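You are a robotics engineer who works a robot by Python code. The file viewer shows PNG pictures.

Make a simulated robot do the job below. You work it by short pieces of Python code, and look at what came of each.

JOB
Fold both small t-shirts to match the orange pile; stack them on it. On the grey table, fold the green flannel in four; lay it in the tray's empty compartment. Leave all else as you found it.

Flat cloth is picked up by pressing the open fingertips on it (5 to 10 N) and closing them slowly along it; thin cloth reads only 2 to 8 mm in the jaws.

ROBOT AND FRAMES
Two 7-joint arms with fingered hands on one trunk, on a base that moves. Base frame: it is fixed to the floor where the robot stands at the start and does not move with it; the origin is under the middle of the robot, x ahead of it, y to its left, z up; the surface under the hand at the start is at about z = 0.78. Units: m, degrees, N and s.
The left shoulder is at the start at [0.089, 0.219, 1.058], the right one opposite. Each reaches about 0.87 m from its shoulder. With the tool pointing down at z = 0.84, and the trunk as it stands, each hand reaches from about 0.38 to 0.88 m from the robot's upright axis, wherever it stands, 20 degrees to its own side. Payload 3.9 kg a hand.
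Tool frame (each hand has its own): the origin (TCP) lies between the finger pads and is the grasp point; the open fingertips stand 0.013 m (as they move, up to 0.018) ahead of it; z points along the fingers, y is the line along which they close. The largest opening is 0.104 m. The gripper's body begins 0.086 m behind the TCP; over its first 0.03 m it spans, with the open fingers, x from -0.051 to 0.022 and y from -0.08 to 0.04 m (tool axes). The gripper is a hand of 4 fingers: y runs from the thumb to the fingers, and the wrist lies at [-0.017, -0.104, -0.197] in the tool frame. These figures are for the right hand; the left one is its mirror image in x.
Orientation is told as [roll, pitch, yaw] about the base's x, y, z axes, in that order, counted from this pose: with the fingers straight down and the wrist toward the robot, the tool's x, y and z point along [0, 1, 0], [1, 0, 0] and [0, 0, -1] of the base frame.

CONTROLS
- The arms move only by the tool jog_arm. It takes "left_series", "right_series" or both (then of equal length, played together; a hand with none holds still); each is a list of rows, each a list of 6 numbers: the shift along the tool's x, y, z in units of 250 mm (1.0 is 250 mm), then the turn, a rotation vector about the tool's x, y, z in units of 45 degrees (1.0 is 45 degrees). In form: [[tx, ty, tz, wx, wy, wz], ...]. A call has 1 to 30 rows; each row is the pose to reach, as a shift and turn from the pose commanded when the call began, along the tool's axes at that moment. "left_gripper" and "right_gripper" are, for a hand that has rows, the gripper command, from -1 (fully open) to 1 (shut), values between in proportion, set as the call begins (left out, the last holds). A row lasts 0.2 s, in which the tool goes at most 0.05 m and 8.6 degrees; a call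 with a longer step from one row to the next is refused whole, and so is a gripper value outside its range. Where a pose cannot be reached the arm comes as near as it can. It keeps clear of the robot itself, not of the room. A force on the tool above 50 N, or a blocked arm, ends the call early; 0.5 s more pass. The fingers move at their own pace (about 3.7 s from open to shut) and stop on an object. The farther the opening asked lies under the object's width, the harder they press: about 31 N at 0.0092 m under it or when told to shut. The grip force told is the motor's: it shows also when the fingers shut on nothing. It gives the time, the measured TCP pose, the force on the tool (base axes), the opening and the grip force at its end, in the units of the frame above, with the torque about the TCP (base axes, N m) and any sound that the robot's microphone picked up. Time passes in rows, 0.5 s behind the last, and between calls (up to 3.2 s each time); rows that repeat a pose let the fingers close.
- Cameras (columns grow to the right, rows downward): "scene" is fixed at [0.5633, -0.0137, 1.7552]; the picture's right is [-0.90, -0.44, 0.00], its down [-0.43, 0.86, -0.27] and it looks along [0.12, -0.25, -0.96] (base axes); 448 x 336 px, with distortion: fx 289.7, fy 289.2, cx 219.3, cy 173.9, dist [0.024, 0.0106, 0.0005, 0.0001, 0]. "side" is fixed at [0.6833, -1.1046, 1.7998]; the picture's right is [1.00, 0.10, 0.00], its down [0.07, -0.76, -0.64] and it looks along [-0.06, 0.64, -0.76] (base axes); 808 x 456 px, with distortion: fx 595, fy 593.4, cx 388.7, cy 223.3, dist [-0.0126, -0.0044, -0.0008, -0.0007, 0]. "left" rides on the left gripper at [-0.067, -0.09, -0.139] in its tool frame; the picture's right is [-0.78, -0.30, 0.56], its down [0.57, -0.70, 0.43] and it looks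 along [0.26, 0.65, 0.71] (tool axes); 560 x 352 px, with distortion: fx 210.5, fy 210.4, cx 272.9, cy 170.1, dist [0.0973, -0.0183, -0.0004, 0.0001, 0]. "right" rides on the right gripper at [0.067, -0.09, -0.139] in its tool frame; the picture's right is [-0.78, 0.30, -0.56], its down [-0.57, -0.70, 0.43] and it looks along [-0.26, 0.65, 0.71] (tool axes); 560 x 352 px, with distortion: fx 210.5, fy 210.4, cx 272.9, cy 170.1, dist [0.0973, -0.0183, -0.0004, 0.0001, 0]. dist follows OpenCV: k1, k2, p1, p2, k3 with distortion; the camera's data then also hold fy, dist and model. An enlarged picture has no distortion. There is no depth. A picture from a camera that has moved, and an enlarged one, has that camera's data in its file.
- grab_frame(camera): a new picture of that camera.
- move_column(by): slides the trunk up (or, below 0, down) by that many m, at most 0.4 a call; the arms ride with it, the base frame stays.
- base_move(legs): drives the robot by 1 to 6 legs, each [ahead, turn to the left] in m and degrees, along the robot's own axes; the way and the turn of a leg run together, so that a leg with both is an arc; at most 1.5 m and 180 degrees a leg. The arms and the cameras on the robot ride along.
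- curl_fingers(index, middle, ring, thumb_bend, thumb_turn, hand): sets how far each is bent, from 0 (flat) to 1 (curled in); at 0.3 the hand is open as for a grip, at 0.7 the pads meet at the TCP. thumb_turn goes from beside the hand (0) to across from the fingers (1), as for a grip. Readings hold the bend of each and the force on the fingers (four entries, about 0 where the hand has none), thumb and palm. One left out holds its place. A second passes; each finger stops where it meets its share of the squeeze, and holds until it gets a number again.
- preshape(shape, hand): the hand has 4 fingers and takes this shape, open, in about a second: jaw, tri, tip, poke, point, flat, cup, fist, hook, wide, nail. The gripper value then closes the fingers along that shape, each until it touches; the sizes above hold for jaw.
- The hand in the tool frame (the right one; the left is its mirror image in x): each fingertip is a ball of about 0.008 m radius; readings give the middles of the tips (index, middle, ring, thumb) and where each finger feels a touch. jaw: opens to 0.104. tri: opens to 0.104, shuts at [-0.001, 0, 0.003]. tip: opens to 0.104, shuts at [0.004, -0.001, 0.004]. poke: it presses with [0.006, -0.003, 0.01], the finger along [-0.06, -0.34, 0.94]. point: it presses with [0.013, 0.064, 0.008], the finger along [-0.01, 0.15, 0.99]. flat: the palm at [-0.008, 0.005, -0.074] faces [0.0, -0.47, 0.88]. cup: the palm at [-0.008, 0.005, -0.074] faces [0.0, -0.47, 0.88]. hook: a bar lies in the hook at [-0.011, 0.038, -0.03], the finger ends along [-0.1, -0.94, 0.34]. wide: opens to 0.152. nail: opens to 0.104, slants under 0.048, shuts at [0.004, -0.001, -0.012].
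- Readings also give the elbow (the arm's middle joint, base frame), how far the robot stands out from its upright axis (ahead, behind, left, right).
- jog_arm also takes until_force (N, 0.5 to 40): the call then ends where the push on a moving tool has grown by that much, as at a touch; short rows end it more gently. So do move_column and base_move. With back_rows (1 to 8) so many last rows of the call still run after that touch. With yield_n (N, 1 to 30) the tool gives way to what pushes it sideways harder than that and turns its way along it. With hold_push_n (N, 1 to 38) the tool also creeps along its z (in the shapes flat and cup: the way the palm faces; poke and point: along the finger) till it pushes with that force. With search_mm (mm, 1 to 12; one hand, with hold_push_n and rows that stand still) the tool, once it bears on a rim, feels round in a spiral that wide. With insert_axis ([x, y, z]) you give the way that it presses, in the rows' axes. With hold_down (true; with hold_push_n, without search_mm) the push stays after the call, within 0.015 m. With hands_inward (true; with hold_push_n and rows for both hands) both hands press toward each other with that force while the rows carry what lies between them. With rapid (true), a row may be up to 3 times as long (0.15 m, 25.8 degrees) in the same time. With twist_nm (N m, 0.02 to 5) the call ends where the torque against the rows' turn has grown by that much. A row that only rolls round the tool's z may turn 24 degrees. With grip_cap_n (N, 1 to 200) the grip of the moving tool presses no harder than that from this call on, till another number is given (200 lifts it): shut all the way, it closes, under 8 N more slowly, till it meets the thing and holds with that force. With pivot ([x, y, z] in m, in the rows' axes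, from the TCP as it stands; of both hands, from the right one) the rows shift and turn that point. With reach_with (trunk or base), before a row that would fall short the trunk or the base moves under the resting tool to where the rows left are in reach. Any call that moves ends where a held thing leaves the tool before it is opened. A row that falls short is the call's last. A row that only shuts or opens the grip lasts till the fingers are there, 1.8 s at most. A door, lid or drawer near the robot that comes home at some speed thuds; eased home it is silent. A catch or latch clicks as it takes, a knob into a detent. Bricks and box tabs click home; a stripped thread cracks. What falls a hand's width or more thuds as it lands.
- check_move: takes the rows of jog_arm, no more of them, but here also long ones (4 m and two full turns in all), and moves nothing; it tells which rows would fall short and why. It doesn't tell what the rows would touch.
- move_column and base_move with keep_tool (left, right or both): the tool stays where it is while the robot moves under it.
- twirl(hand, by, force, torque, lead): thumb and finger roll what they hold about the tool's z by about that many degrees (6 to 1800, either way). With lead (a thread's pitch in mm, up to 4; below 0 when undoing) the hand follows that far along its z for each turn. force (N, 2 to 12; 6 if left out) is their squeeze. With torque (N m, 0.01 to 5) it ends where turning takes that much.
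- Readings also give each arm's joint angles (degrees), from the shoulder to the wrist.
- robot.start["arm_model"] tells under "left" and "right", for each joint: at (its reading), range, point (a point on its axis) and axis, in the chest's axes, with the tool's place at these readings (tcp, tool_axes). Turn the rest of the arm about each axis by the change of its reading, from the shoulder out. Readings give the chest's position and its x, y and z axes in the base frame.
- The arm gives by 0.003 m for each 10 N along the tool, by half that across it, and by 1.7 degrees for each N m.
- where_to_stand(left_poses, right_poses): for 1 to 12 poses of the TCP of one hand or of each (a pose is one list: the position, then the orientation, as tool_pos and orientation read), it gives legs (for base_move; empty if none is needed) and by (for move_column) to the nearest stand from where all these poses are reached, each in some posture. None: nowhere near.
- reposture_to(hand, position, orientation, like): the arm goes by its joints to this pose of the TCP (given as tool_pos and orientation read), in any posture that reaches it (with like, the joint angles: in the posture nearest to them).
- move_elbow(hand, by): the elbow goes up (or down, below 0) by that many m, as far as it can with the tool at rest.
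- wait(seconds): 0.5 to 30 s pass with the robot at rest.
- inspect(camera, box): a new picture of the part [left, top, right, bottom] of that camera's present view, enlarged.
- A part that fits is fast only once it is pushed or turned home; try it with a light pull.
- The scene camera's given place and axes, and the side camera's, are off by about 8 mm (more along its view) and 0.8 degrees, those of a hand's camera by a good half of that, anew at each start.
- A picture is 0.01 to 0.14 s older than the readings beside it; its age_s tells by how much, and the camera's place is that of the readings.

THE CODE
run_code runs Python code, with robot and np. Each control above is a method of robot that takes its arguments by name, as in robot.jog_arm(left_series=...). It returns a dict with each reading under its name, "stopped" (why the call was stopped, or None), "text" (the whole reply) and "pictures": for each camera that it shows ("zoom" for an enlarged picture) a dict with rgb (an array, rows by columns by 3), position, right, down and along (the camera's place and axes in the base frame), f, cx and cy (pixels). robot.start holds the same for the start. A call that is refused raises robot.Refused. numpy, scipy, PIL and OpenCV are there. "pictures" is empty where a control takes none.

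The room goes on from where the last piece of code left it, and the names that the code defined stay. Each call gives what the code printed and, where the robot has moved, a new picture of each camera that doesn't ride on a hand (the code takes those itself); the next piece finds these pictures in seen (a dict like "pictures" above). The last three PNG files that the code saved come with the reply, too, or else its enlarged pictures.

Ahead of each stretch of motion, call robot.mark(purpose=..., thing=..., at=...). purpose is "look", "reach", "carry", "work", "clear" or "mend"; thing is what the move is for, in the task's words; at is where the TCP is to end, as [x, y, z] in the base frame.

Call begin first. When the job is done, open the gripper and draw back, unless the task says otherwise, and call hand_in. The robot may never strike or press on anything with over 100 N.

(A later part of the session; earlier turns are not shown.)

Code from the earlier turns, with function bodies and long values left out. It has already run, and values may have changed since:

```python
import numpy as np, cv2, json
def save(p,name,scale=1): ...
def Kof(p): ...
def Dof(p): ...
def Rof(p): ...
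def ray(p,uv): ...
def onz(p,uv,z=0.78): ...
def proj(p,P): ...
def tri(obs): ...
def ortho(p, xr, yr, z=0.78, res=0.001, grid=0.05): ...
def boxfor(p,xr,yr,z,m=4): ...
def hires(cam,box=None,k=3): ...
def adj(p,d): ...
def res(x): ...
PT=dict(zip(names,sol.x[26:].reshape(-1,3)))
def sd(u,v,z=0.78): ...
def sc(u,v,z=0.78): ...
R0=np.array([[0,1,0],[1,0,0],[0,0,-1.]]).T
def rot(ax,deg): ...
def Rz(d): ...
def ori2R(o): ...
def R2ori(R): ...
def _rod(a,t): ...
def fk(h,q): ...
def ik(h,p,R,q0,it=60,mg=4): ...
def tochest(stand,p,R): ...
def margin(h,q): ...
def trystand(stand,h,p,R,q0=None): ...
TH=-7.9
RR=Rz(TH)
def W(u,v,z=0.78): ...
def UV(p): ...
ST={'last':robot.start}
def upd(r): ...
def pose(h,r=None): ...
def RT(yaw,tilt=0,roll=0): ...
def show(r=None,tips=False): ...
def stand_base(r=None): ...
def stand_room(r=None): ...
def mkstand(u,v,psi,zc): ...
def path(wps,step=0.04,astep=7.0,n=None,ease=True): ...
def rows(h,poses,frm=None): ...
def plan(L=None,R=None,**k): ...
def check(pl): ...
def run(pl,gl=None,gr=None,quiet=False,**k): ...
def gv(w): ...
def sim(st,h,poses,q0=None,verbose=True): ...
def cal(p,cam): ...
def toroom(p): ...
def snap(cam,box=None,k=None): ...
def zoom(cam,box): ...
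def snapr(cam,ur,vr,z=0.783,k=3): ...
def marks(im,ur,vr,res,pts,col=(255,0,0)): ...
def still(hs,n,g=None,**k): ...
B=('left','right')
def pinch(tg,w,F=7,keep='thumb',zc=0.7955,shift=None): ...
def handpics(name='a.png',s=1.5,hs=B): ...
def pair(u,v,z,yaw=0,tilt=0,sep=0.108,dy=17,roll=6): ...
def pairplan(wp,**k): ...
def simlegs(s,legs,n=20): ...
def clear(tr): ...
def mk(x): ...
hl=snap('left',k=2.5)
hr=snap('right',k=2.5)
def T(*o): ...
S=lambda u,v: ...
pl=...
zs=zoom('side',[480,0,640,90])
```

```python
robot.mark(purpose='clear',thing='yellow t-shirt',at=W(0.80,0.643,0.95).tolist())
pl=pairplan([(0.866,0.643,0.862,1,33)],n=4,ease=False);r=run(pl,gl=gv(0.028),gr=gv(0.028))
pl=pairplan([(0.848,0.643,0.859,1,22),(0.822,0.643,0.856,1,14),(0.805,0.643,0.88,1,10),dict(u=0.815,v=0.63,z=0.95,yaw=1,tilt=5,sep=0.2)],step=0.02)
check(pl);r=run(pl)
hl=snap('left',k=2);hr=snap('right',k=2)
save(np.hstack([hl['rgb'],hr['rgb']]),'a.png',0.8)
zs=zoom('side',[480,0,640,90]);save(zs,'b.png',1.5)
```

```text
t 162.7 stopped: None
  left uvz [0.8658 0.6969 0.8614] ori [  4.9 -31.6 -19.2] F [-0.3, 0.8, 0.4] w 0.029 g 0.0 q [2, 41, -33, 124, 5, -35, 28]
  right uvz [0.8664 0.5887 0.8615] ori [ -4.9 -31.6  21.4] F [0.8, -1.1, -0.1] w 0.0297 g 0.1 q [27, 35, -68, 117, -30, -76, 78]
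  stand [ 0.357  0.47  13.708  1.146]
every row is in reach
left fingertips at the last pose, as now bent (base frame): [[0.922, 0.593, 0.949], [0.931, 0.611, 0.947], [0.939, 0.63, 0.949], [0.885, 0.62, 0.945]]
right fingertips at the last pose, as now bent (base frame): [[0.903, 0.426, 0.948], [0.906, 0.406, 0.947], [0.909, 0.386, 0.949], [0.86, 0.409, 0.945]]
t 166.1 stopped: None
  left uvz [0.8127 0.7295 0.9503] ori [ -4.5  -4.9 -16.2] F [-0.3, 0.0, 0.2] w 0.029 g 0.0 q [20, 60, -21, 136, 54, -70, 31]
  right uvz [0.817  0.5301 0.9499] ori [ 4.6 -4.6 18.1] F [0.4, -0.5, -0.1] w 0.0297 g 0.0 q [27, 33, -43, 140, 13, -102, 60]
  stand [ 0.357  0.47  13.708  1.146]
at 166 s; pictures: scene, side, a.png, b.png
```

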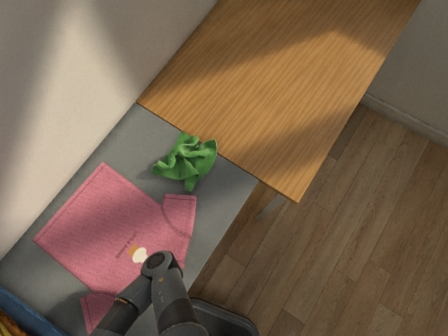

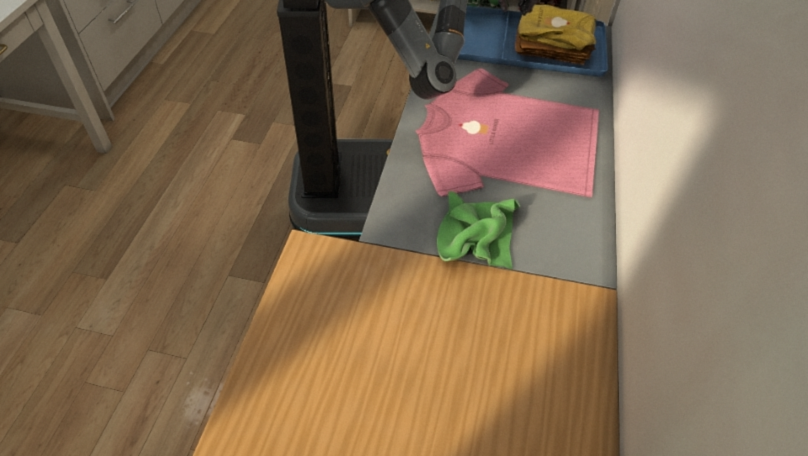

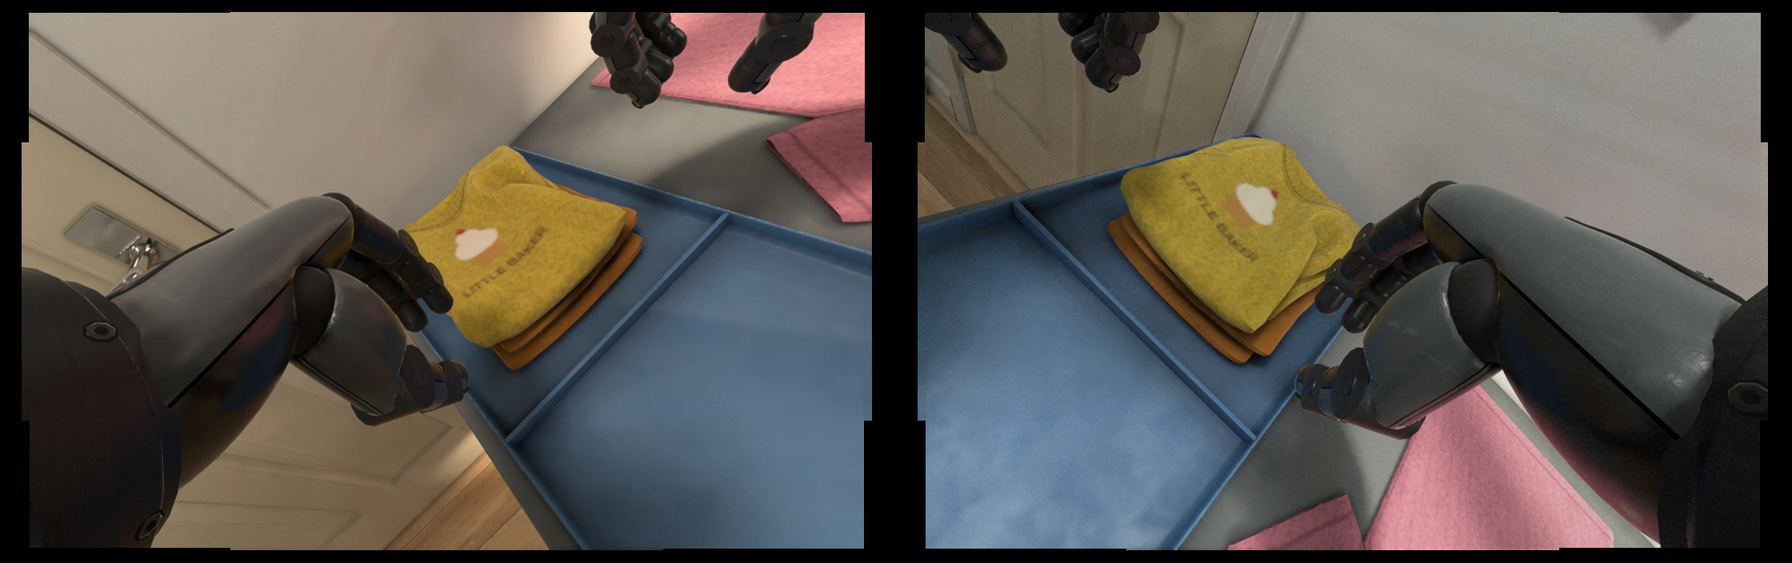

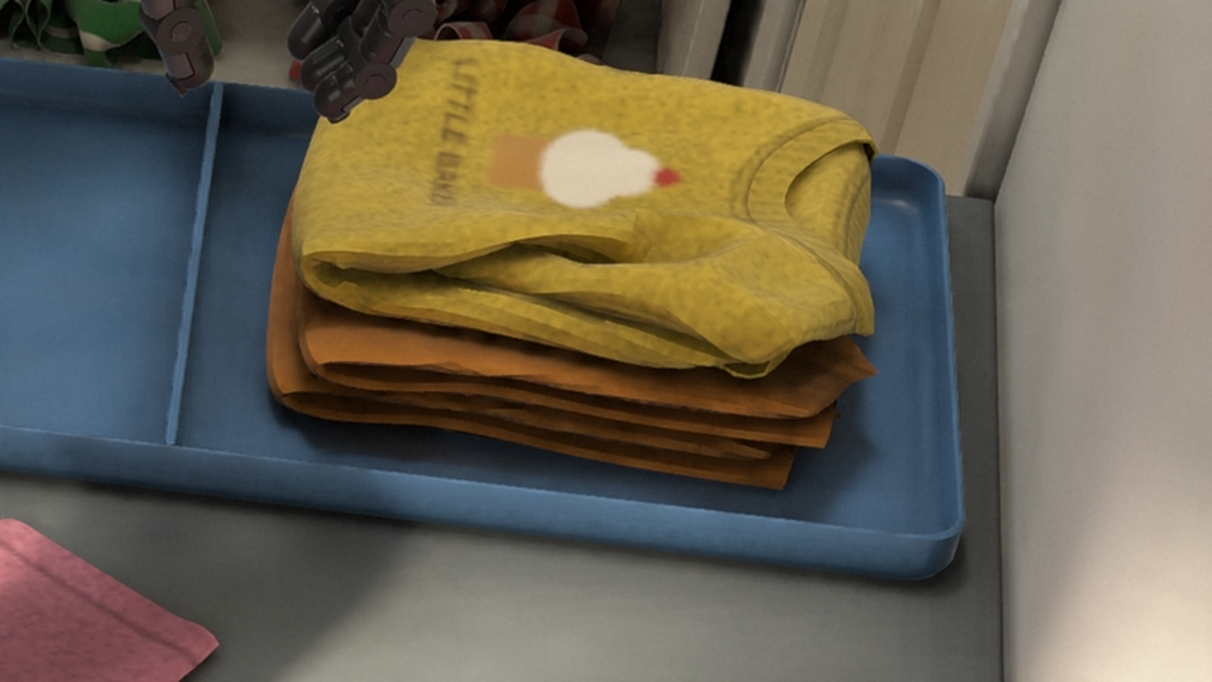

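```python
zl=zoom('left',[230,70,420,240]);zr=zoom('right',[120,70,310,240])
save(zl,'a.png',1.6);save(zr,'b.png',1.6);print(zl['rgb'].shape)
L_=lambda u,v:(hl,(u/0.8,v/0.8));R_=lambda u,v:(hr,(u/0.8-1120,v/0.8))
print('cherry',T(L_(461,232),R_(1274,194),S(666,177)))
print('near right corner',T(L_(627,214),R_(1256,333),S(305,262)))
print('orange top near right',T(L_(637,213),R_(1268,356),S(320,366)))
print('orange low near right',T(L_(642,240),R_(1243,363),S(287,396)))
print('L of LITTLE',T(L_(464,297),R_(1185,177),S(460,62)),'R',T(L_(543,230),R_(1255,260),S(440,205)))
```

```text
(350, 560, 3)
cherry (array([0.986, 0.662, 0.845]), array([0.0036, 0.0044, 0.0017]))
near right corner (array([0.853, 0.564, 0.846]), array([0.0022, 0.0034, 0.0014]))
orange top near right (array([0.865, 0.543, 0.816]), array([0.0031, 0.0046, 0.0021]))
orange low near right (array([0.855, 0.554, 0.794]), array([0.0031, 0.0048, 0.0025]))
L of LITTLE (array([0.901, 0.708, 0.857]), array([0.0031, 0.0032, 0.0014])) R (array([0.901, 0.613, 0.849]), array([0.0027, 0.0032, 0.001 ]))
at 166 s; pictures: a.png, b.png
```

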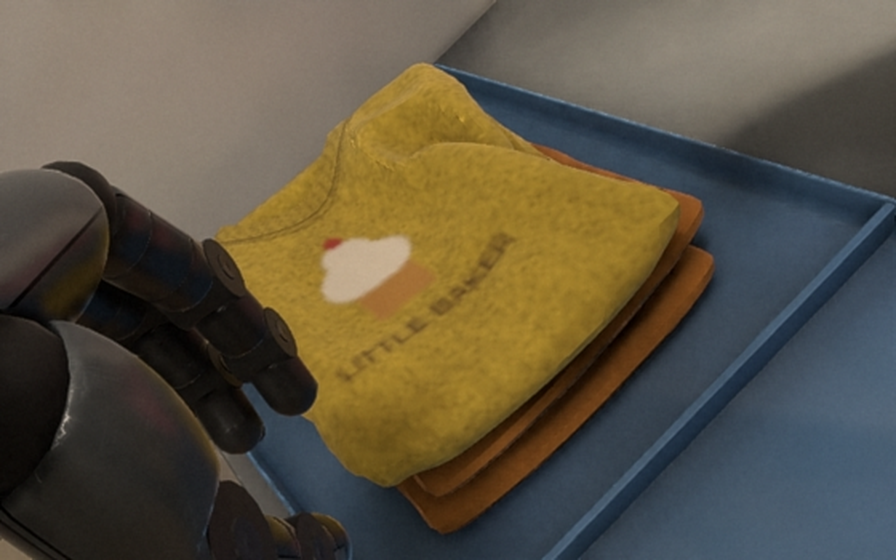

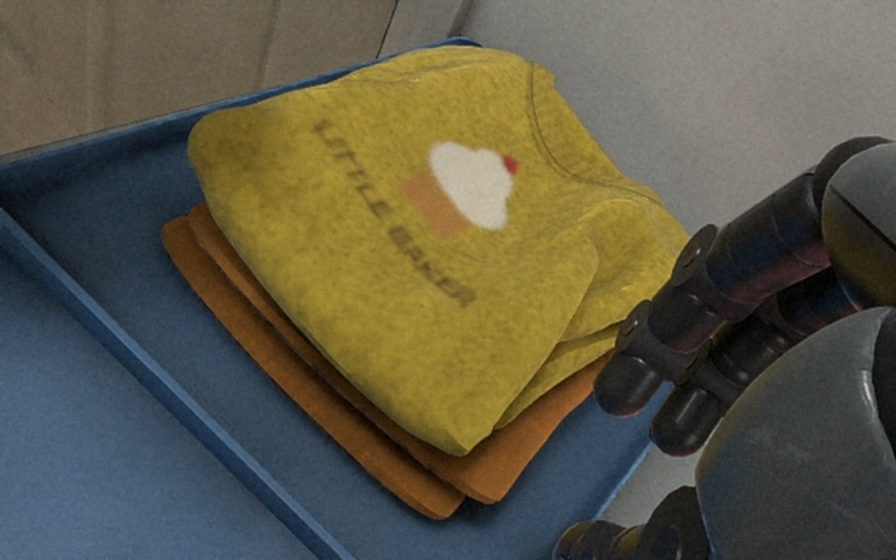

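```python
cc=np.array([0.635,0.2087]);a2=np.array([0.999,-0.046]);n2=np.array([0.046,0.999])
pH=cc+0.421*a2-0.097*n2;pS=cc+0.058*a2-0.097*n2;print(pH,pS)
RH=RT(-80,0,9);RS=RT(-72)
print(np.round(RR.T@RH@np.array([0.017,-0.104,-0.197]),3))
for st_ in[(0.42,0.36,-62,1.2),(0.405,0.37,-66,1.2),(0.40,0.39,-66,1.22)]:
    st=mkstand(*st_);sim(st,'left',[(W(*pH,0.795),RH),(W(*pH,1.0),RH)]);sim(st,'right',[(W(*pS,0.795),RS),(W(*pS,0.95),RT(-60))])
```

```text
[1.051117 0.092431] [0.68848  0.109129]
[-0.032  0.1    0.197]
   left [1.05 0.09 0.8 ] [ -2  67 -20 104  48 -39   7] err 0.0 0.0 m 40 elb [0.89 0.51 1.08]
   left [1.05 0.09 1.  ] [ -8  87   6 118  73 -54   9] err 0.0 0.0 m 26 elb [0.91 0.53 1.19]
   right [0.69 0.11 0.8 ] [ -2  -5 -69  98 -40 -92  73] err 0.0 0.0 m 18 elb [0.31 0.22 0.91]
   right [0.69 0.11 0.95] [   0  -16  -67  114  -41 -106   45] err 0.0 0.0 m 7 elb [0.36 0.23 0.93]
   left [1.05 0.09 0.8 ] [ -7  68 -15 102  51 -38   5] err 0.0 0.0 m 42 elb [0.88 0.5  1.08]
   left [1.05 0.09 1.  ] [-14  80  16 115  71 -59   4] err 0.0 0.0 m 29 elb [0.9  0.52 1.16]
   right [0.69 0.11 0.8 ] [  8  -6 -72  93 -31 -94  77] err 0.0 0.0 m 17 elb [0.3  0.2  0.92]
   right [0.69 0.11 0.95] [  13  -14  -67  110  -29 -109   52] err 0.0 0.0 m 6 elb [0.35 0.2  0.94]
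   left [1.05 0.09 0.8 ] [ -1  65 -20  96  50 -37   4] err 0.0 0.0 m 48 elb [0.88 0.5  1.09]
   left [1.05 0.09 1.  ] [ -9  86   4 112  72 -52   7] err 0.0 0.0 m 32 elb [0.9  0.53 1.2 ]
   right [0.69 0.11 0.8 ] [ 13  -3 -73  91 -25 -92  81] err 0.0 0.0 m 20 elb [0.3  0.19 0.94]
   right [0.69 0.11 0.95] [  19   -9  -66  109  -22 -107   58] err 0.0 0.0 m 8 elb [0.33 0.18 0.96]
at 166 s; pictures: none, as the robot has not moved
```

```python
for st_ in[(0.357,0.47,-66,1.2),(0.357,0.47,-72,1.2)]:
    st=mkstand(*st_);print(st_)
    sim(st,'left',[(W(*pH,0.795),RH),(W(1.02,0.11,0.95),RT(-75,5,5)),(W(0.9,0.11,1.1),RT(-70,15)),(W(0.78,0.07,1.2),RT(-66,25))])
    sim(st,'right',[(W(*pS,0.795),RS),(W(0.66,0.07,0.95),RT(-55,5)),(W(0.55,-0.01,1.1),RT(-45,15)),(W(0.447,-0.078,1.2),RT(-46,25))])
print(robot.where_to_stand(left_poses=[list(W(*pH,0.795))+list(R2ori(RH))],right_poses=[list(W(*pS,0.795))+list(R2ori(RS))])['text'])
```

```text
(0.357, 0.47, -66, 1.2)
   left [1.05 0.09 0.8 ] [ 20  58 -26  78  56 -42  -6] err 0.0 0.0 m 66 elb [0.84 0.49 1.06]
   left [1.02 0.11 0.95] [  9  76 -12 103  63 -49  13] err 0.0 0.0 m 41 elb [0.87 0.56 1.13]
   left [0.9  0.11 1.1 ] [ -7  87  14 130  60 -55  42] err 0.0 0.0 m 14 elb [0.86 0.6  1.19]
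   left [0.78 0.07 1.2 ] [-12 115  26 140  54 -52  81] err 0.0 0.0 m 4 elb [0.84 0.57 1.33]
   right [0.69 0.11 0.8 ] [ 40   2 -76  85   2 -91  91] err 0.0 0.0 m 24 elb [0.3  0.15 0.98]
   right [0.66 0.07 0.95] [ 65  27 -77 115  25 -89  88] err 0.0 0.0 m 26 elb [0.25 0.04 1.11]
   right [ 0.55 -0.01  1.1 ] [ 64  62 -58 138  40 -75  71] err 0.0 0.0 m 6 elb [0.09 0.03 1.19]
   right [ 0.45 -0.08  1.2 ] [ 44  84 -23 140  55 -61  56] err 0.006 0.7 m 4 elb [-0.01  0.1   1.21]
(0.357, 0.47, -72, 1.2)
   left [1.05 0.09 0.8 ] [  9  64 -19  82  58 -40  -4] err 0.0 0.0 m 62 elb [0.85 0.49 1.07]
   left [1.02 0.11 0.95] [ -9  78   4 105  64 -48  12] err 0.0 0.0 m 39 elb [0.86 0.56 1.14]
   left [0.9  0.11 1.1 ] [-17  73  28 133  58 -64  34] err 0.0 0.0 m 11 elb [0.85 0.58 1.13]
   left [0.78 0.07 1.2 ] [-15  98  32 140  52 -65  71] err 0.03 3.7 m 4 elb [0.87 0.55 1.25]
   right [0.69 0.11 0.8 ] [ 48  -2 -82  81   9 -87  95] err 0.0 0.0 m 21 elb [0.3  0.15 1.  ]
   right [0.66 0.07 0.95] [ 73  22 -82 111  30 -84  90] err 0.0 0.0 m 31 elb [0.25 0.05 1.13]
   right [ 0.55 -0.01  1.1 ] [ 73  56 -65 133  41 -71  72] err 0.0 0.0 m 11 elb [0.09 0.04 1.21]
   right [ 0.45 -0.08  1.2 ] [ 60  78 -40 137  54 -59  58] err 0.0 0.0 m 7 elb [-0.02  0.1   1.23]
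legs: [[0.0, -45.0], [0.1061, 0.0], [0.0, -15.0]]
by: 0.0
at 166 s; pictures: scene, side
```

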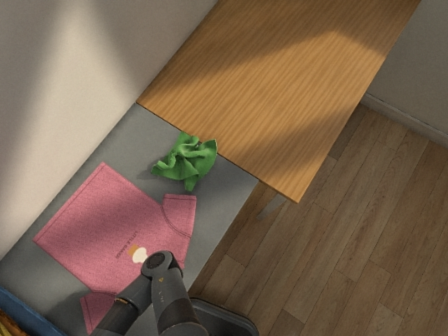

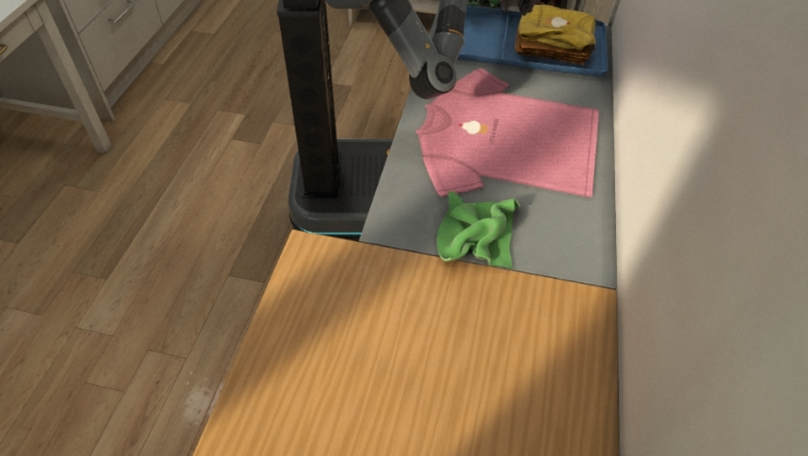

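```python
robot.mark(purpose='reach',thing='pink t-shirt',at=W(*pH,0.80).tolist())
r=upd(robot.base_move(legs=[[0,-79]]));r=upd(robot.move_column(by=0.055));show(r)
ur=(0.56,1.14);vr=(-0.1,0.5)
pl=plan(L=[(W(0.90,0.10,0.92),RT(-80,0,4)),(W(pH[0]-0.015,pH[1],0.86),RH),(W(*pH,0.83),RH)],R=[(W(0.61,0.06,0.92),RT(-58)),(W(pS[0]-0.008,pS[1]-0.005,0.86),RT(-70)),(W(*pS,0.83),RS)],step=0.035)
check(pl)
```

```text
t 171.2 stopped: None
  left uvz [0.6973 0.0708 1.0045] ori [ -4.5  -4.6 -95.7] F [0.1, 0.1, 0.0] w 0.029 g 0.1 q [20, 60, -22, 136, 54, -70, 30]
  right uvz [0.5023 0.0293 1.0044] ori [  4.5  -4.5 -61.5] F [-0.6, -0.5, -0.2] w 0.0297 g 0.1 q [27, 32, -43, 140, 12, -103, 61]
  stand [  0.358   0.47  -65.445   1.201]
every row is in reach
left fingertips at the last pose, as now bent (base frame): [[1.047, -0.076, 0.826], [1.067, -0.075, 0.829], [1.086, -0.075, 0.835], [1.054, -0.031, 0.828]]
right fingertips at the last pose, as now bent (base frame): [[0.71, -0.007, 0.826], [0.69, -0.01, 0.826], [0.67, -0.014, 0.83], [0.693, 0.036, 0.827]]
at 171 s; pictures: scene, side
```

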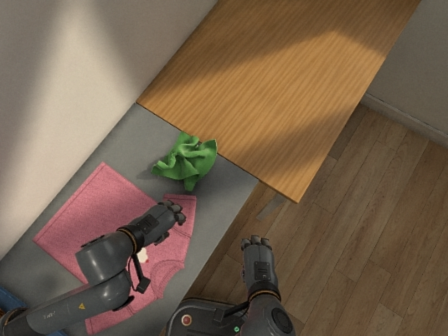

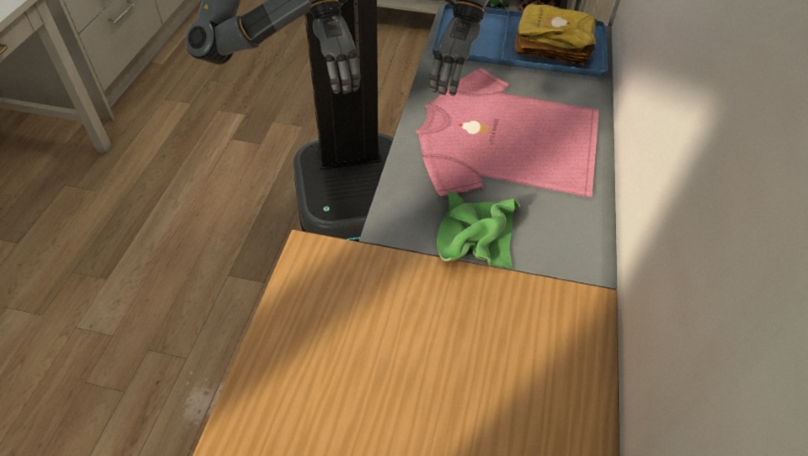

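```python
r=run(pl,gl=gv(0.046),gr=gv(0.046))
def tipsuv(h):
    p,R=pose(h);return [UV(p+R@np.array(t)) for t in ST['last'][h+'_fingertips']]
ims=[marks(ortho(snap(c,k=2),ur,vr,0.783),ur,vr,0.001,tipsuv(c),(0,0,255)) for c in B]
save(np.hstack(ims),'a.png',1.3)
save(zoom('side',[400,0,660,200]),'b.png',1.3)
```

```text
t 175.2 stopped: None
  left uvz [1.0521 0.091  0.8309] ori [  9.    0.  -80.2] F [-0.1, 0.0, 0.1] w 0.046 g 0.1 q [20, 60, -24, 81, 57, -47, -5]
  right uvz [0.689  0.1081 0.83  ] ori [ -0.2   0.1 -71.8] F [-0.5, -0.6, -0.1] w 0.0451 g 0.0 q [40, 2, -72, 90, 1, -95, 88]
  stand [  0.358   0.47  -65.452   1.201]
at 175 s; pictures: scene, side, a.png, b.png
```

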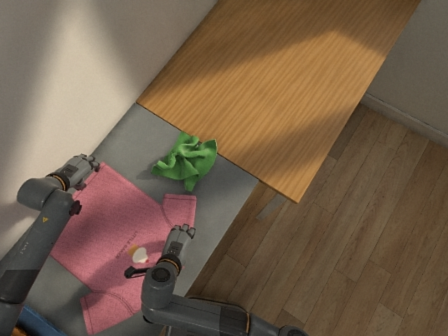

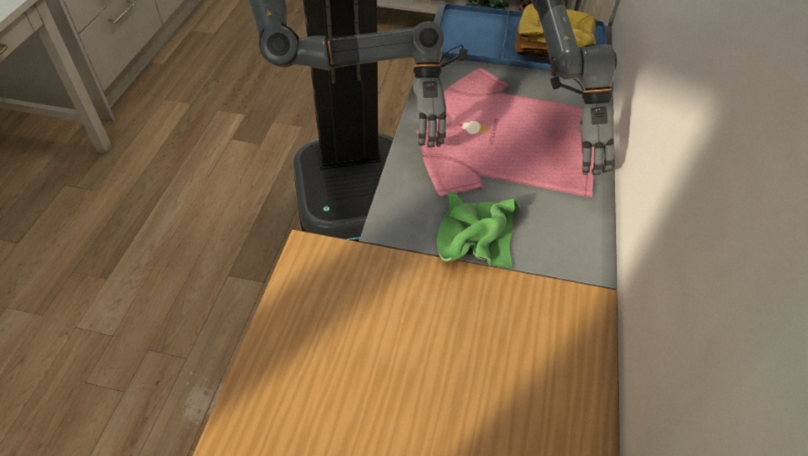

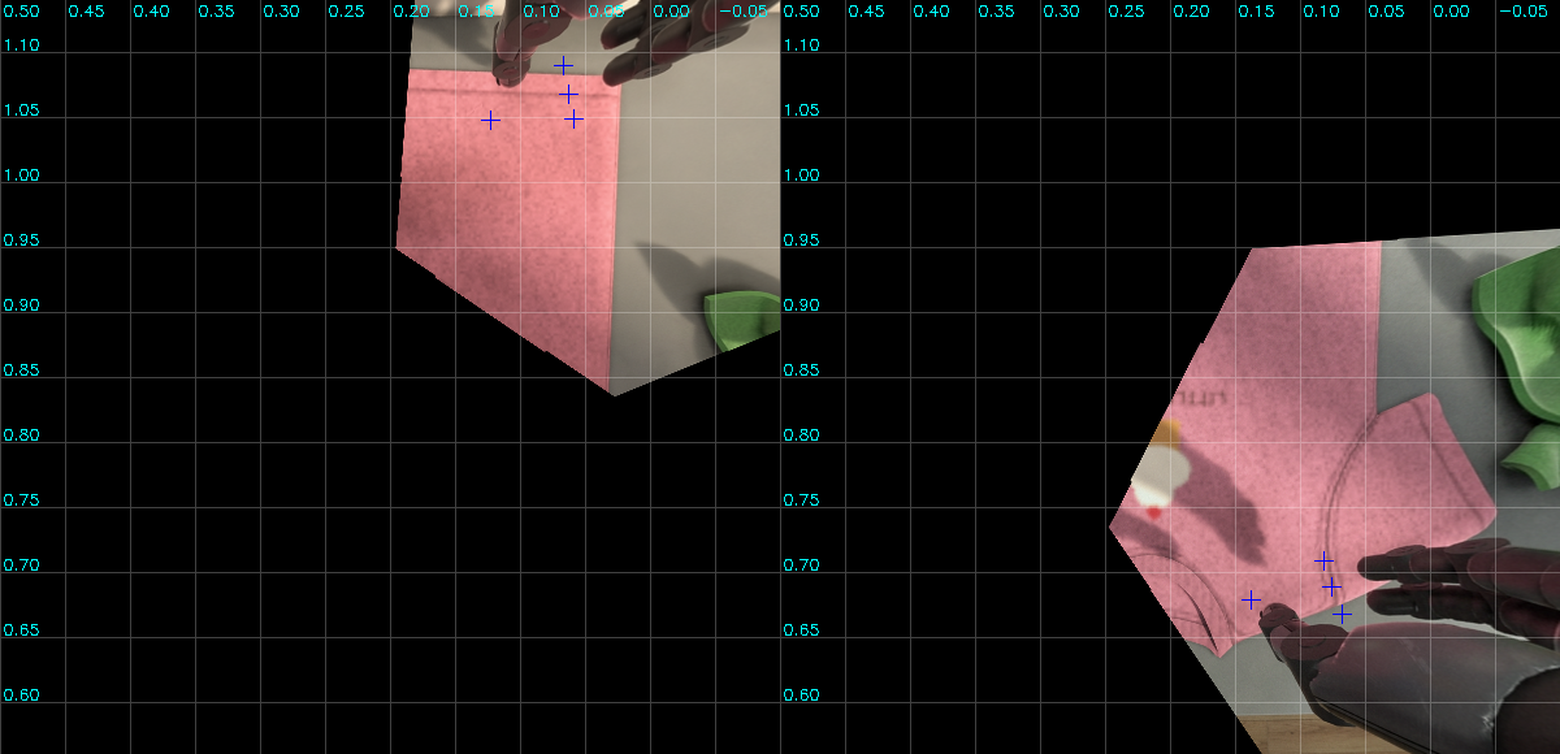

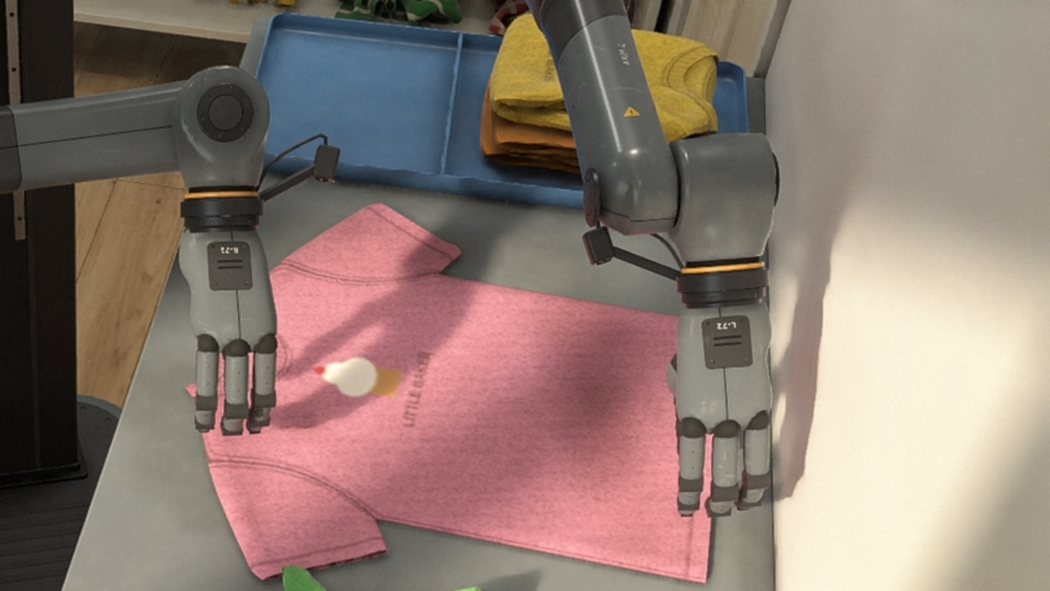

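```python
RH=RT(-81,0,4);pS2=(0.688,0.113)
pl=plan(L=[(W(*pH,0.809),RH)],R=[(W(*pS2,0.809),RS)],n=3,ease=False);r=run(pl,quiet=True)
r=pinch({'left':(*pH,RH),'right':(*pS2,RS)},0.046,keep=None,zc=0.796);show(r,True)
handpics();save(zoom('side',[400,60,640,210]),'b.png',1.3)
```

```text
t 177.9 stopped: None
  left uvz [1.051  0.0921 0.7944] ori [  4.2  -0.7 -81.3] F [-0.5, 0.6, 7.5] w 0.0442 g 0.1 q [22, 56, -24, 73, 66, -45, -15]
  right uvz [0.6872 0.1137 0.7961] ori [  0.1  -0.2 -72.1] F [0.1, -1.8, 6.9] w 0.0453 g 0.0 q [38, 2, -74, 86, -1, -91, 90]
  stand [  0.356   0.471 -65.446   1.2  ]
t 182.7 stopped: None
  left uvz [1.0508 0.0916 0.7944] ori [  4.2  -0.5 -81.3] F [-0.5, -0.7, 7.3] w 0.0 g 14.9 q [22, 56, -24, 73, 65, -45, -15]
  right uvz [0.6882 0.1145 0.7964] ori [  0.1  -0.1 -72.1] F [0.9, -0.8, 8.5] w 0.0 g 14.9 q [38, 2, -74, 86, -1, -91, 90]
  stand [  0.356   0.471 -65.452   1.2  ]
t 182.7 stopped: None
  left uvz [1.0508 0.0916 0.7944] ori [  4.2  -0.5 -81.3] F [-0.5, -0.7, 7.3] w 0.0 g 14.9 q [22, 56, -24, 73, 65, -45, -15]
     tips [[-0.0071, 0.006, 0.0039], [0.0111, 0.0035, 0.0052], [0.0284, -0.0001, 0.0008], [0.0009, -0.0093, 0.0037]] [0.0, 0.0, 0.0, 0.0, 0.1, 0.0]
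  right uvz [0.6882 0.1145 0.7964] ori [  0.1  -0.1 -72.1] F [0.9, -0.8, 8.5] w 0.0 g 14.9 q [38, 2, -74, 86, -1, -91, 90]
     tips [[0.0073, 0.0045, 0.0049], [-0.0111, 0.004, 0.0036], [-0.0288, 0.0013, 0.0002], [-0.0011, -0.0109, 0.0035]] [0.0, 0.0, 0.1, 0.0, 0.1, 0.0]
  stand [  0.356   0.471 -65.452   1.2  ]
at 183 s; pictures: scene, side, a.png, b.png
```

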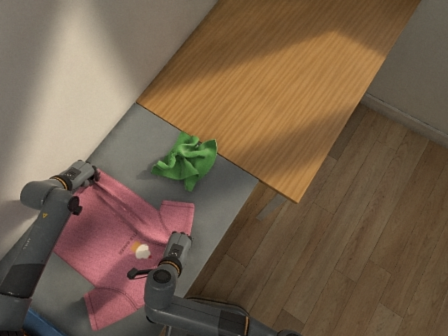

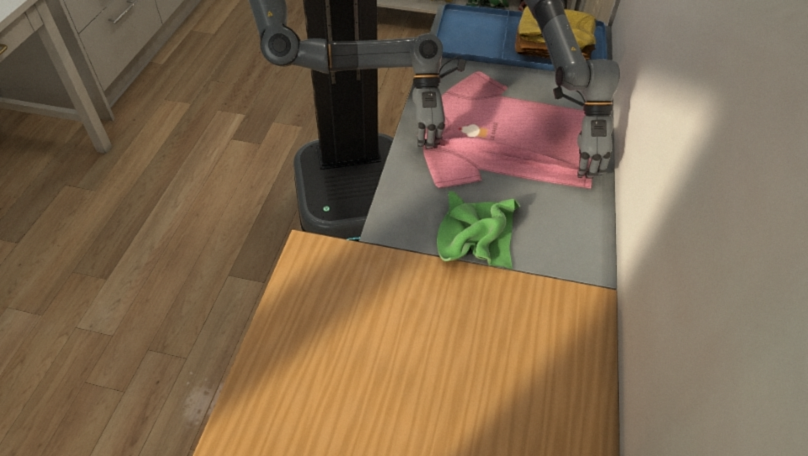

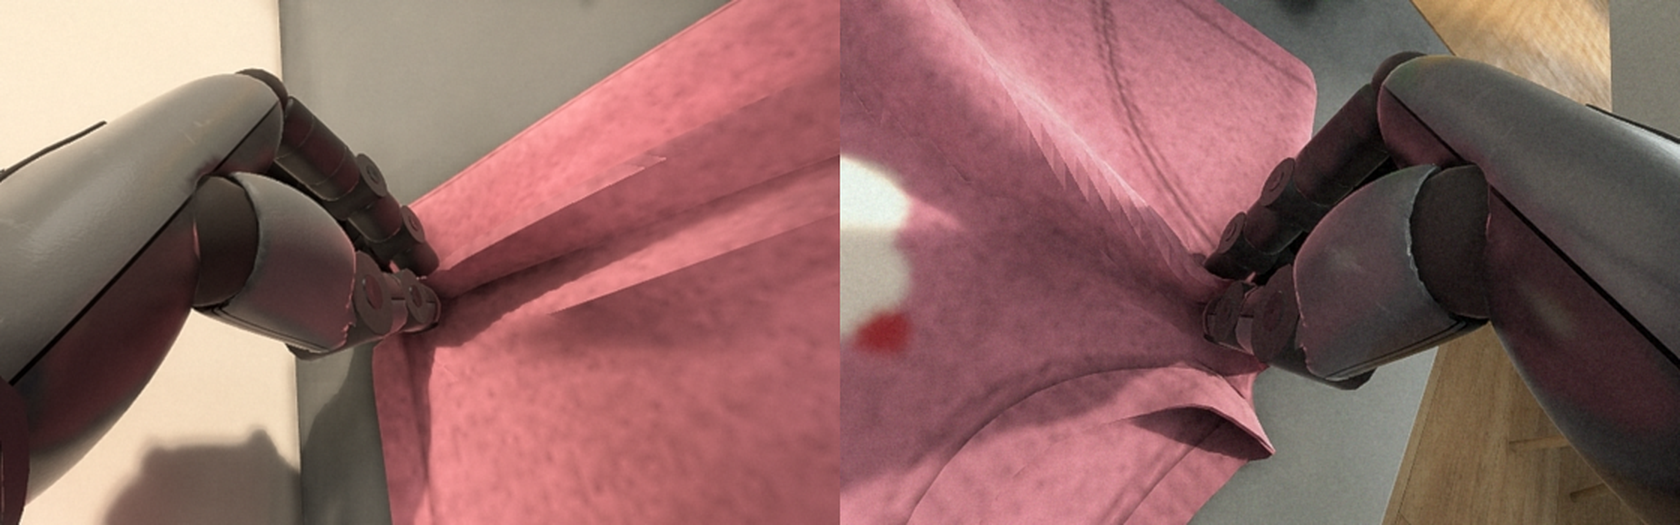

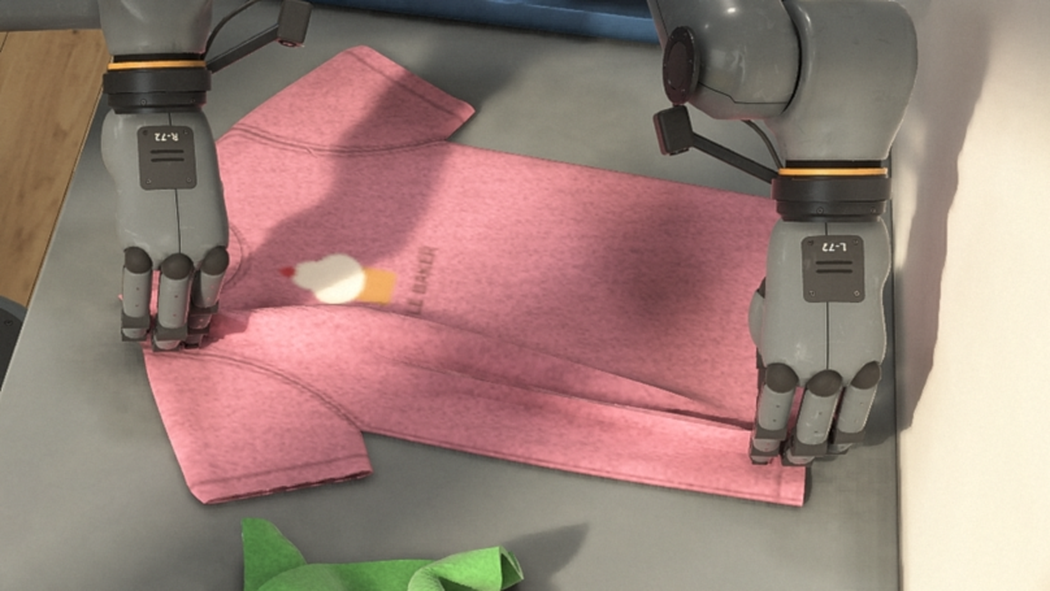

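```python
robot.mark(purpose='work',thing='pink t-shirt',at=W(0.78,0.04,1.2).tolist())
pl=plan(L=[(W(1.049,0.092,0.85),RT(-82,0,4)),(W(1.022,0.102,0.96),RT(-80,8,2))],R=[(W(0.684,0.112,0.85),RT(-71)),(W(0.656,0.078,0.96),RT(-62,8))],step=0.025)
check(pl);r=run(pl)
save(np.hstack([snap('left')['rgb'],snap('right')['rgb']]),'a.png',1.5);save(zoom('side',[380,30,660,210]),'b.png',1.3)
```

```text
every row is in reach
left fingertips at the last pose, as now bent (base frame): [[1.021, -0.047, 0.951], [1.039, -0.043, 0.95], [1.056, -0.039, 0.955], [1.028, -0.031, 0.949]]
right fingertips at the last pose, as now bent (base frame): [[0.668, -0.016, 0.95], [0.651, -0.022, 0.951], [0.633, -0.025, 0.955], [0.656, -0.005, 0.949]]
t 185.0 stopped: None
  left uvz [1.0232 0.1021 0.955 ] ori [  1.8  -7.3 -79.7] F [-0.5, 0.2, 0.1] w 0.0 g 14.9 q [11, 70, -8, 99, 70, -52, 0]
  right uvz [0.6561 0.0766 0.9548] ori [ -0.2  -7.8 -62. ] F [0.2, -0.5, -0.6] w 0.0 g 14.8 q [44, 12, -64, 111, 2, -102, 74]
  stand [  0.358   0.47  -65.452   1.201]
at 186 s; pictures: scene, side, a.png, b.png
```

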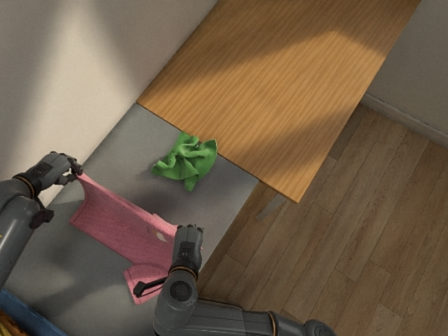

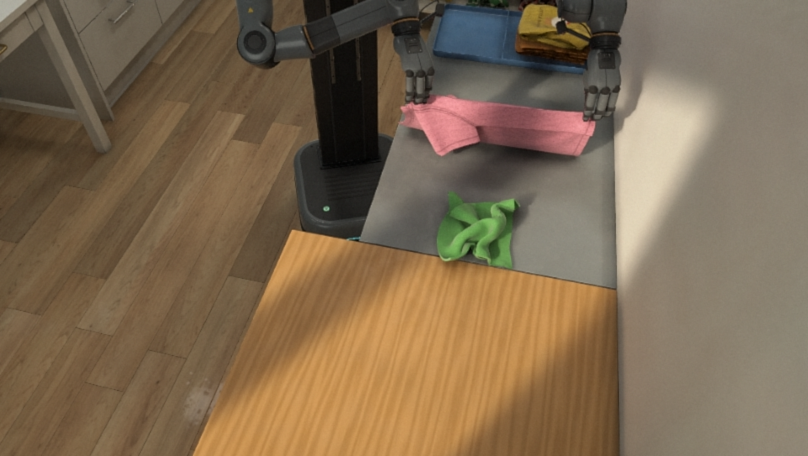

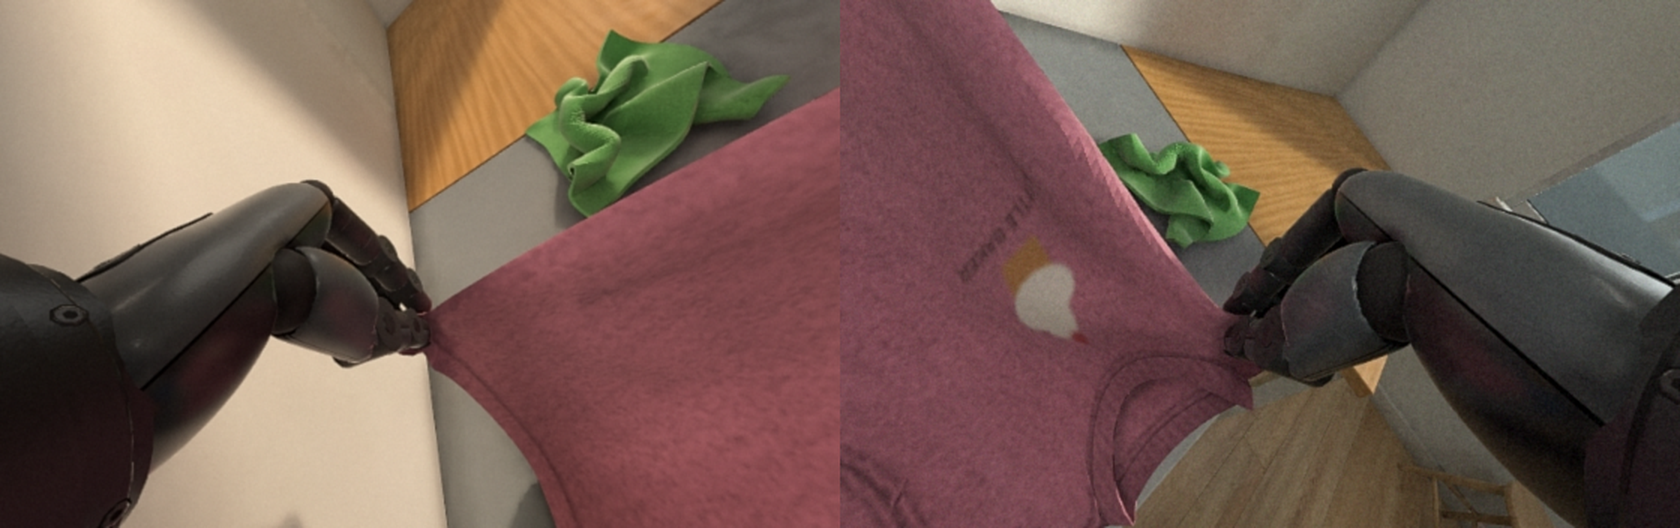

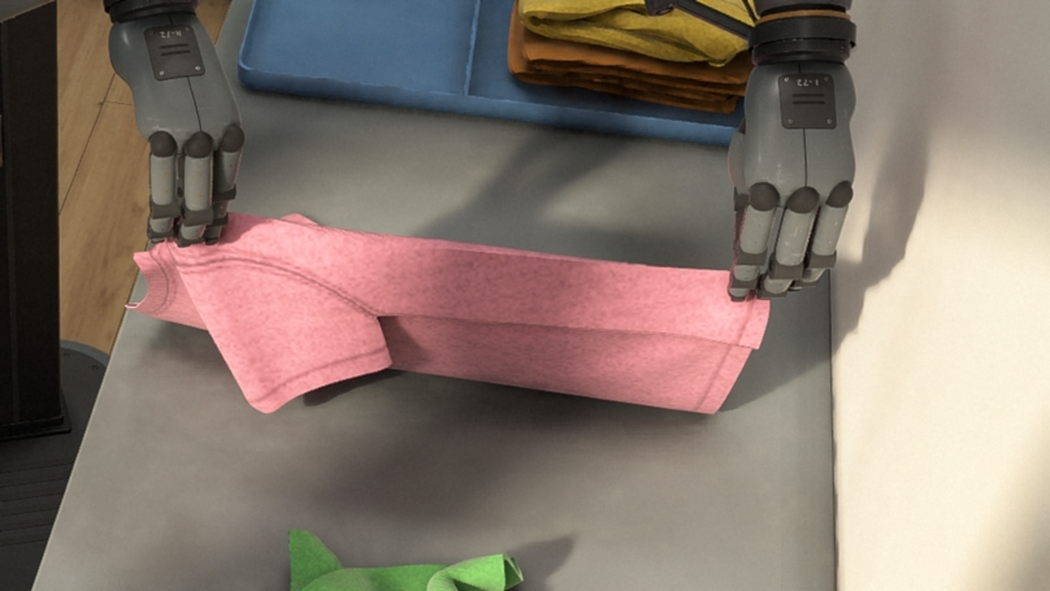

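```python
def line2(cu,cv,z,psi,sep,tilt,yl=0,yr=0):
    l=np.array([-np.sin(np.radians(psi)),np.cos(np.radians(psi))])*sep/2;Rp=Rz(psi+TH)@rot([0,1,0],-tilt)
    return (W(cu+l[0],cv+l[1],z),Rp@Rz(yl)@R0),(W(cu-l[0],cv-l[1],z),Rp@Rz(yr)@R0)
def lineplan(wp,**k):
    ps=[line2(*w) for w in wp];return plan(L=[p[0] for p in ps],R=[p[1] for p in ps],**k)
SEP=0.367
pl=lineplan([(0.77,0.04,1.09,-80,SEP,15,6,22),(0.66,-0.02,1.175,-72,SEP,20,4,18),(0.578,-0.055,1.2,-65.5,SEP,22,3,15)],step=0.032)
check(pl)
st=stand_base()
for h in B:sim(st,h,pl[h][::3]+pl[h][-1:])
```

```text
every row is in reach
left fingertips at the last pose, as now bent (base frame): [[0.736, -0.089, 1.198], [0.752, -0.081, 1.195], [0.768, -0.071, 1.198], [0.739, -0.074, 1.192]]
right fingertips at the last pose, as now bent (base frame): [[0.398, -0.188, 1.196], [0.382, -0.196, 1.199], [0.365, -0.202, 1.203], [0.383, -0.18, 1.193]]
   left [1.02 0.1  0.96] [ 11  72  -9 100  71 -51   2] err 0.0 0.0 m 44 elb [0.86 0.55 1.12]
   left [0.99 0.09 1.04] [ 11  79  -5 108  70 -51  15] err 0.0 0.0 m 36 elb [0.87 0.56 1.15]
   left [0.94 0.07 1.1 ] [ 14  84  -5 117  67 -52  30] err 0.0 0.0 m 27 elb [0.87 0.56 1.18]
   left [0.88 0.05 1.15] [ 26  88 -13 125  60 -57  48] err 0.0 0.0 m 19 elb [0.88 0.54 1.21]
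   left [0.81 0.03 1.19] [ 46  85 -29 132  52 -69  64] err 0.0 0.0 m 12 elb [0.88 0.5  1.22]
   left [0.74 0.02 1.2 ] [ 66  81 -47 136  48 -79  77] err 0.0 0.0 m 8 elb [0.88 0.46 1.25]
   left [0.74 0.02 1.2 ] [ 69  83 -50 136  49 -77  78] err 0.0 0.0 m 8 elb [0.88 0.46 1.26]
   right [0.65 0.07 0.96] [  58   22  -73  115   16 -100   88] err 0.0 0.0 m 15 elb [0.26 0.05 1.07]
   right [0.62 0.04 1.04] [ 90  42 -86 127  41 -88 103] err 0.0 0.0 m 17 elb [0.23 0.01 1.25]
   right [0.58 0.   1.1 ] [ 96  56 -85 133  46 -83  95] err 0.0 0.0 m 11 elb [0.17 0.02 1.29]
   right [ 0.53 -0.05  1.15] [ 89  72 -74 137  48 -77  81] err 0.0 0.0 m 7 elb [0.09 0.04 1.29]
   right [ 0.46 -0.1   1.19] [ 75  86 -58 138  53 -67  67] err 0.0 0.0 m 6 elb [0.02 0.08 1.28]
   right [ 0.41 -0.13  1.2 ] [ 60  95 -42 135  60 -56  55] err 0.0 0.0 m 9 elb [-0.02  0.11  1.27]
   right [ 0.41 -0.13  1.2 ] [ 51  91 -32 135  59 -60  53] err 0.0 0.0 m 9 elb [-0.02  0.1   1.25]
at 186 s; pictures: scene, side
```

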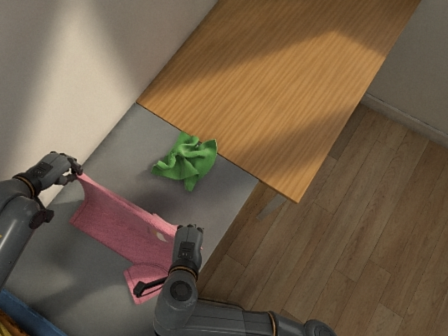

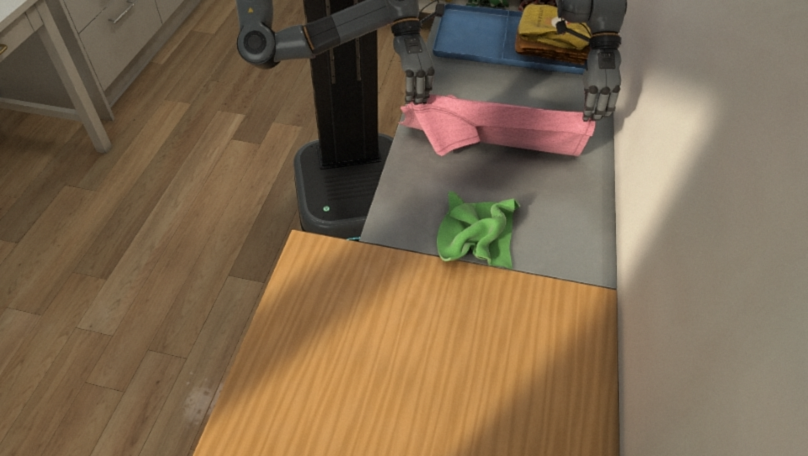

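```python
r=run(pl)
if not r['stopped']:
    robot.mark(purpose='carry',thing='pink t-shirt',at=W(0.995,0.41,1.2).tolist())
    r=upd(robot.base_move(legs=[[0.18,0],[0,60]]));show(r)
if not r['stopped']:
    r=upd(robot.base_move(legs=[[-0.215,0]],keep_tool='both'));show(r)
save(np.hstack([snap('left')['rgb'],snap('right')['rgb']]),'a.png',1.5);save(zoom('side',[440,0,700,200]),'b.png',1.3)
```

```text
t 189.4 stopped: None
  left uvz [0.7443 0.0219 1.1995] ori [ -1.1 -22.  -62.5] F [-0.1, -0.1, 0.0] w 0.0 g 15.1 q [51, 65, -29, 134, 40, -91, 66]
  right uvz [ 0.411  -0.1318  1.2002] ori [ -6.1 -21.2 -49.1] F [-0.2, -0.8, -0.3] w 0.0 g 15.2 q [38, 40, -5, 131, 36, -97, 25]
  stand [  0.358   0.47  -65.452   1.2  ]
t 193.8 stopped: None
  left uvz [1.0165 0.403  1.199 ] ori [ -1.2 -22.1  -3.6] F [0.0, -0.2, 0.2] w 0.0 g 14.5 q [51, 65, -29, 134, 39, -91, 66]
  right uvz [0.9747 0.0382 1.1995] ori [ -6.1 -21.2   9.5] F [0.4, -0.6, -0.4] w 0.0 g 14.6 q [38, 40, -5, 131, 36, -97, 25]
  stand [ 0.433  0.305 -6.767  1.201]
t 198.8 stopped: None
  left uvz [1.0152 0.4021 1.1983] ori [ -1.2 -22.1  -3.7] F [-0.2, -0.4, 0.0] w 0.0 g 15.0 q [72, 45, -44, 82, 36, -70, 50]
  right uvz [0.9725 0.038  1.1995] ori [ -6.2 -21.2   9.7] F [0.5, 0.1, -0.5] w 0.0 g 14.7 q [63, 34, -18, 78, 35, -72, 12]
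  stand [ 0.217  0.331 -6.838  1.199]
at 199 s; pictures: scene, side, a.png, b.png
```

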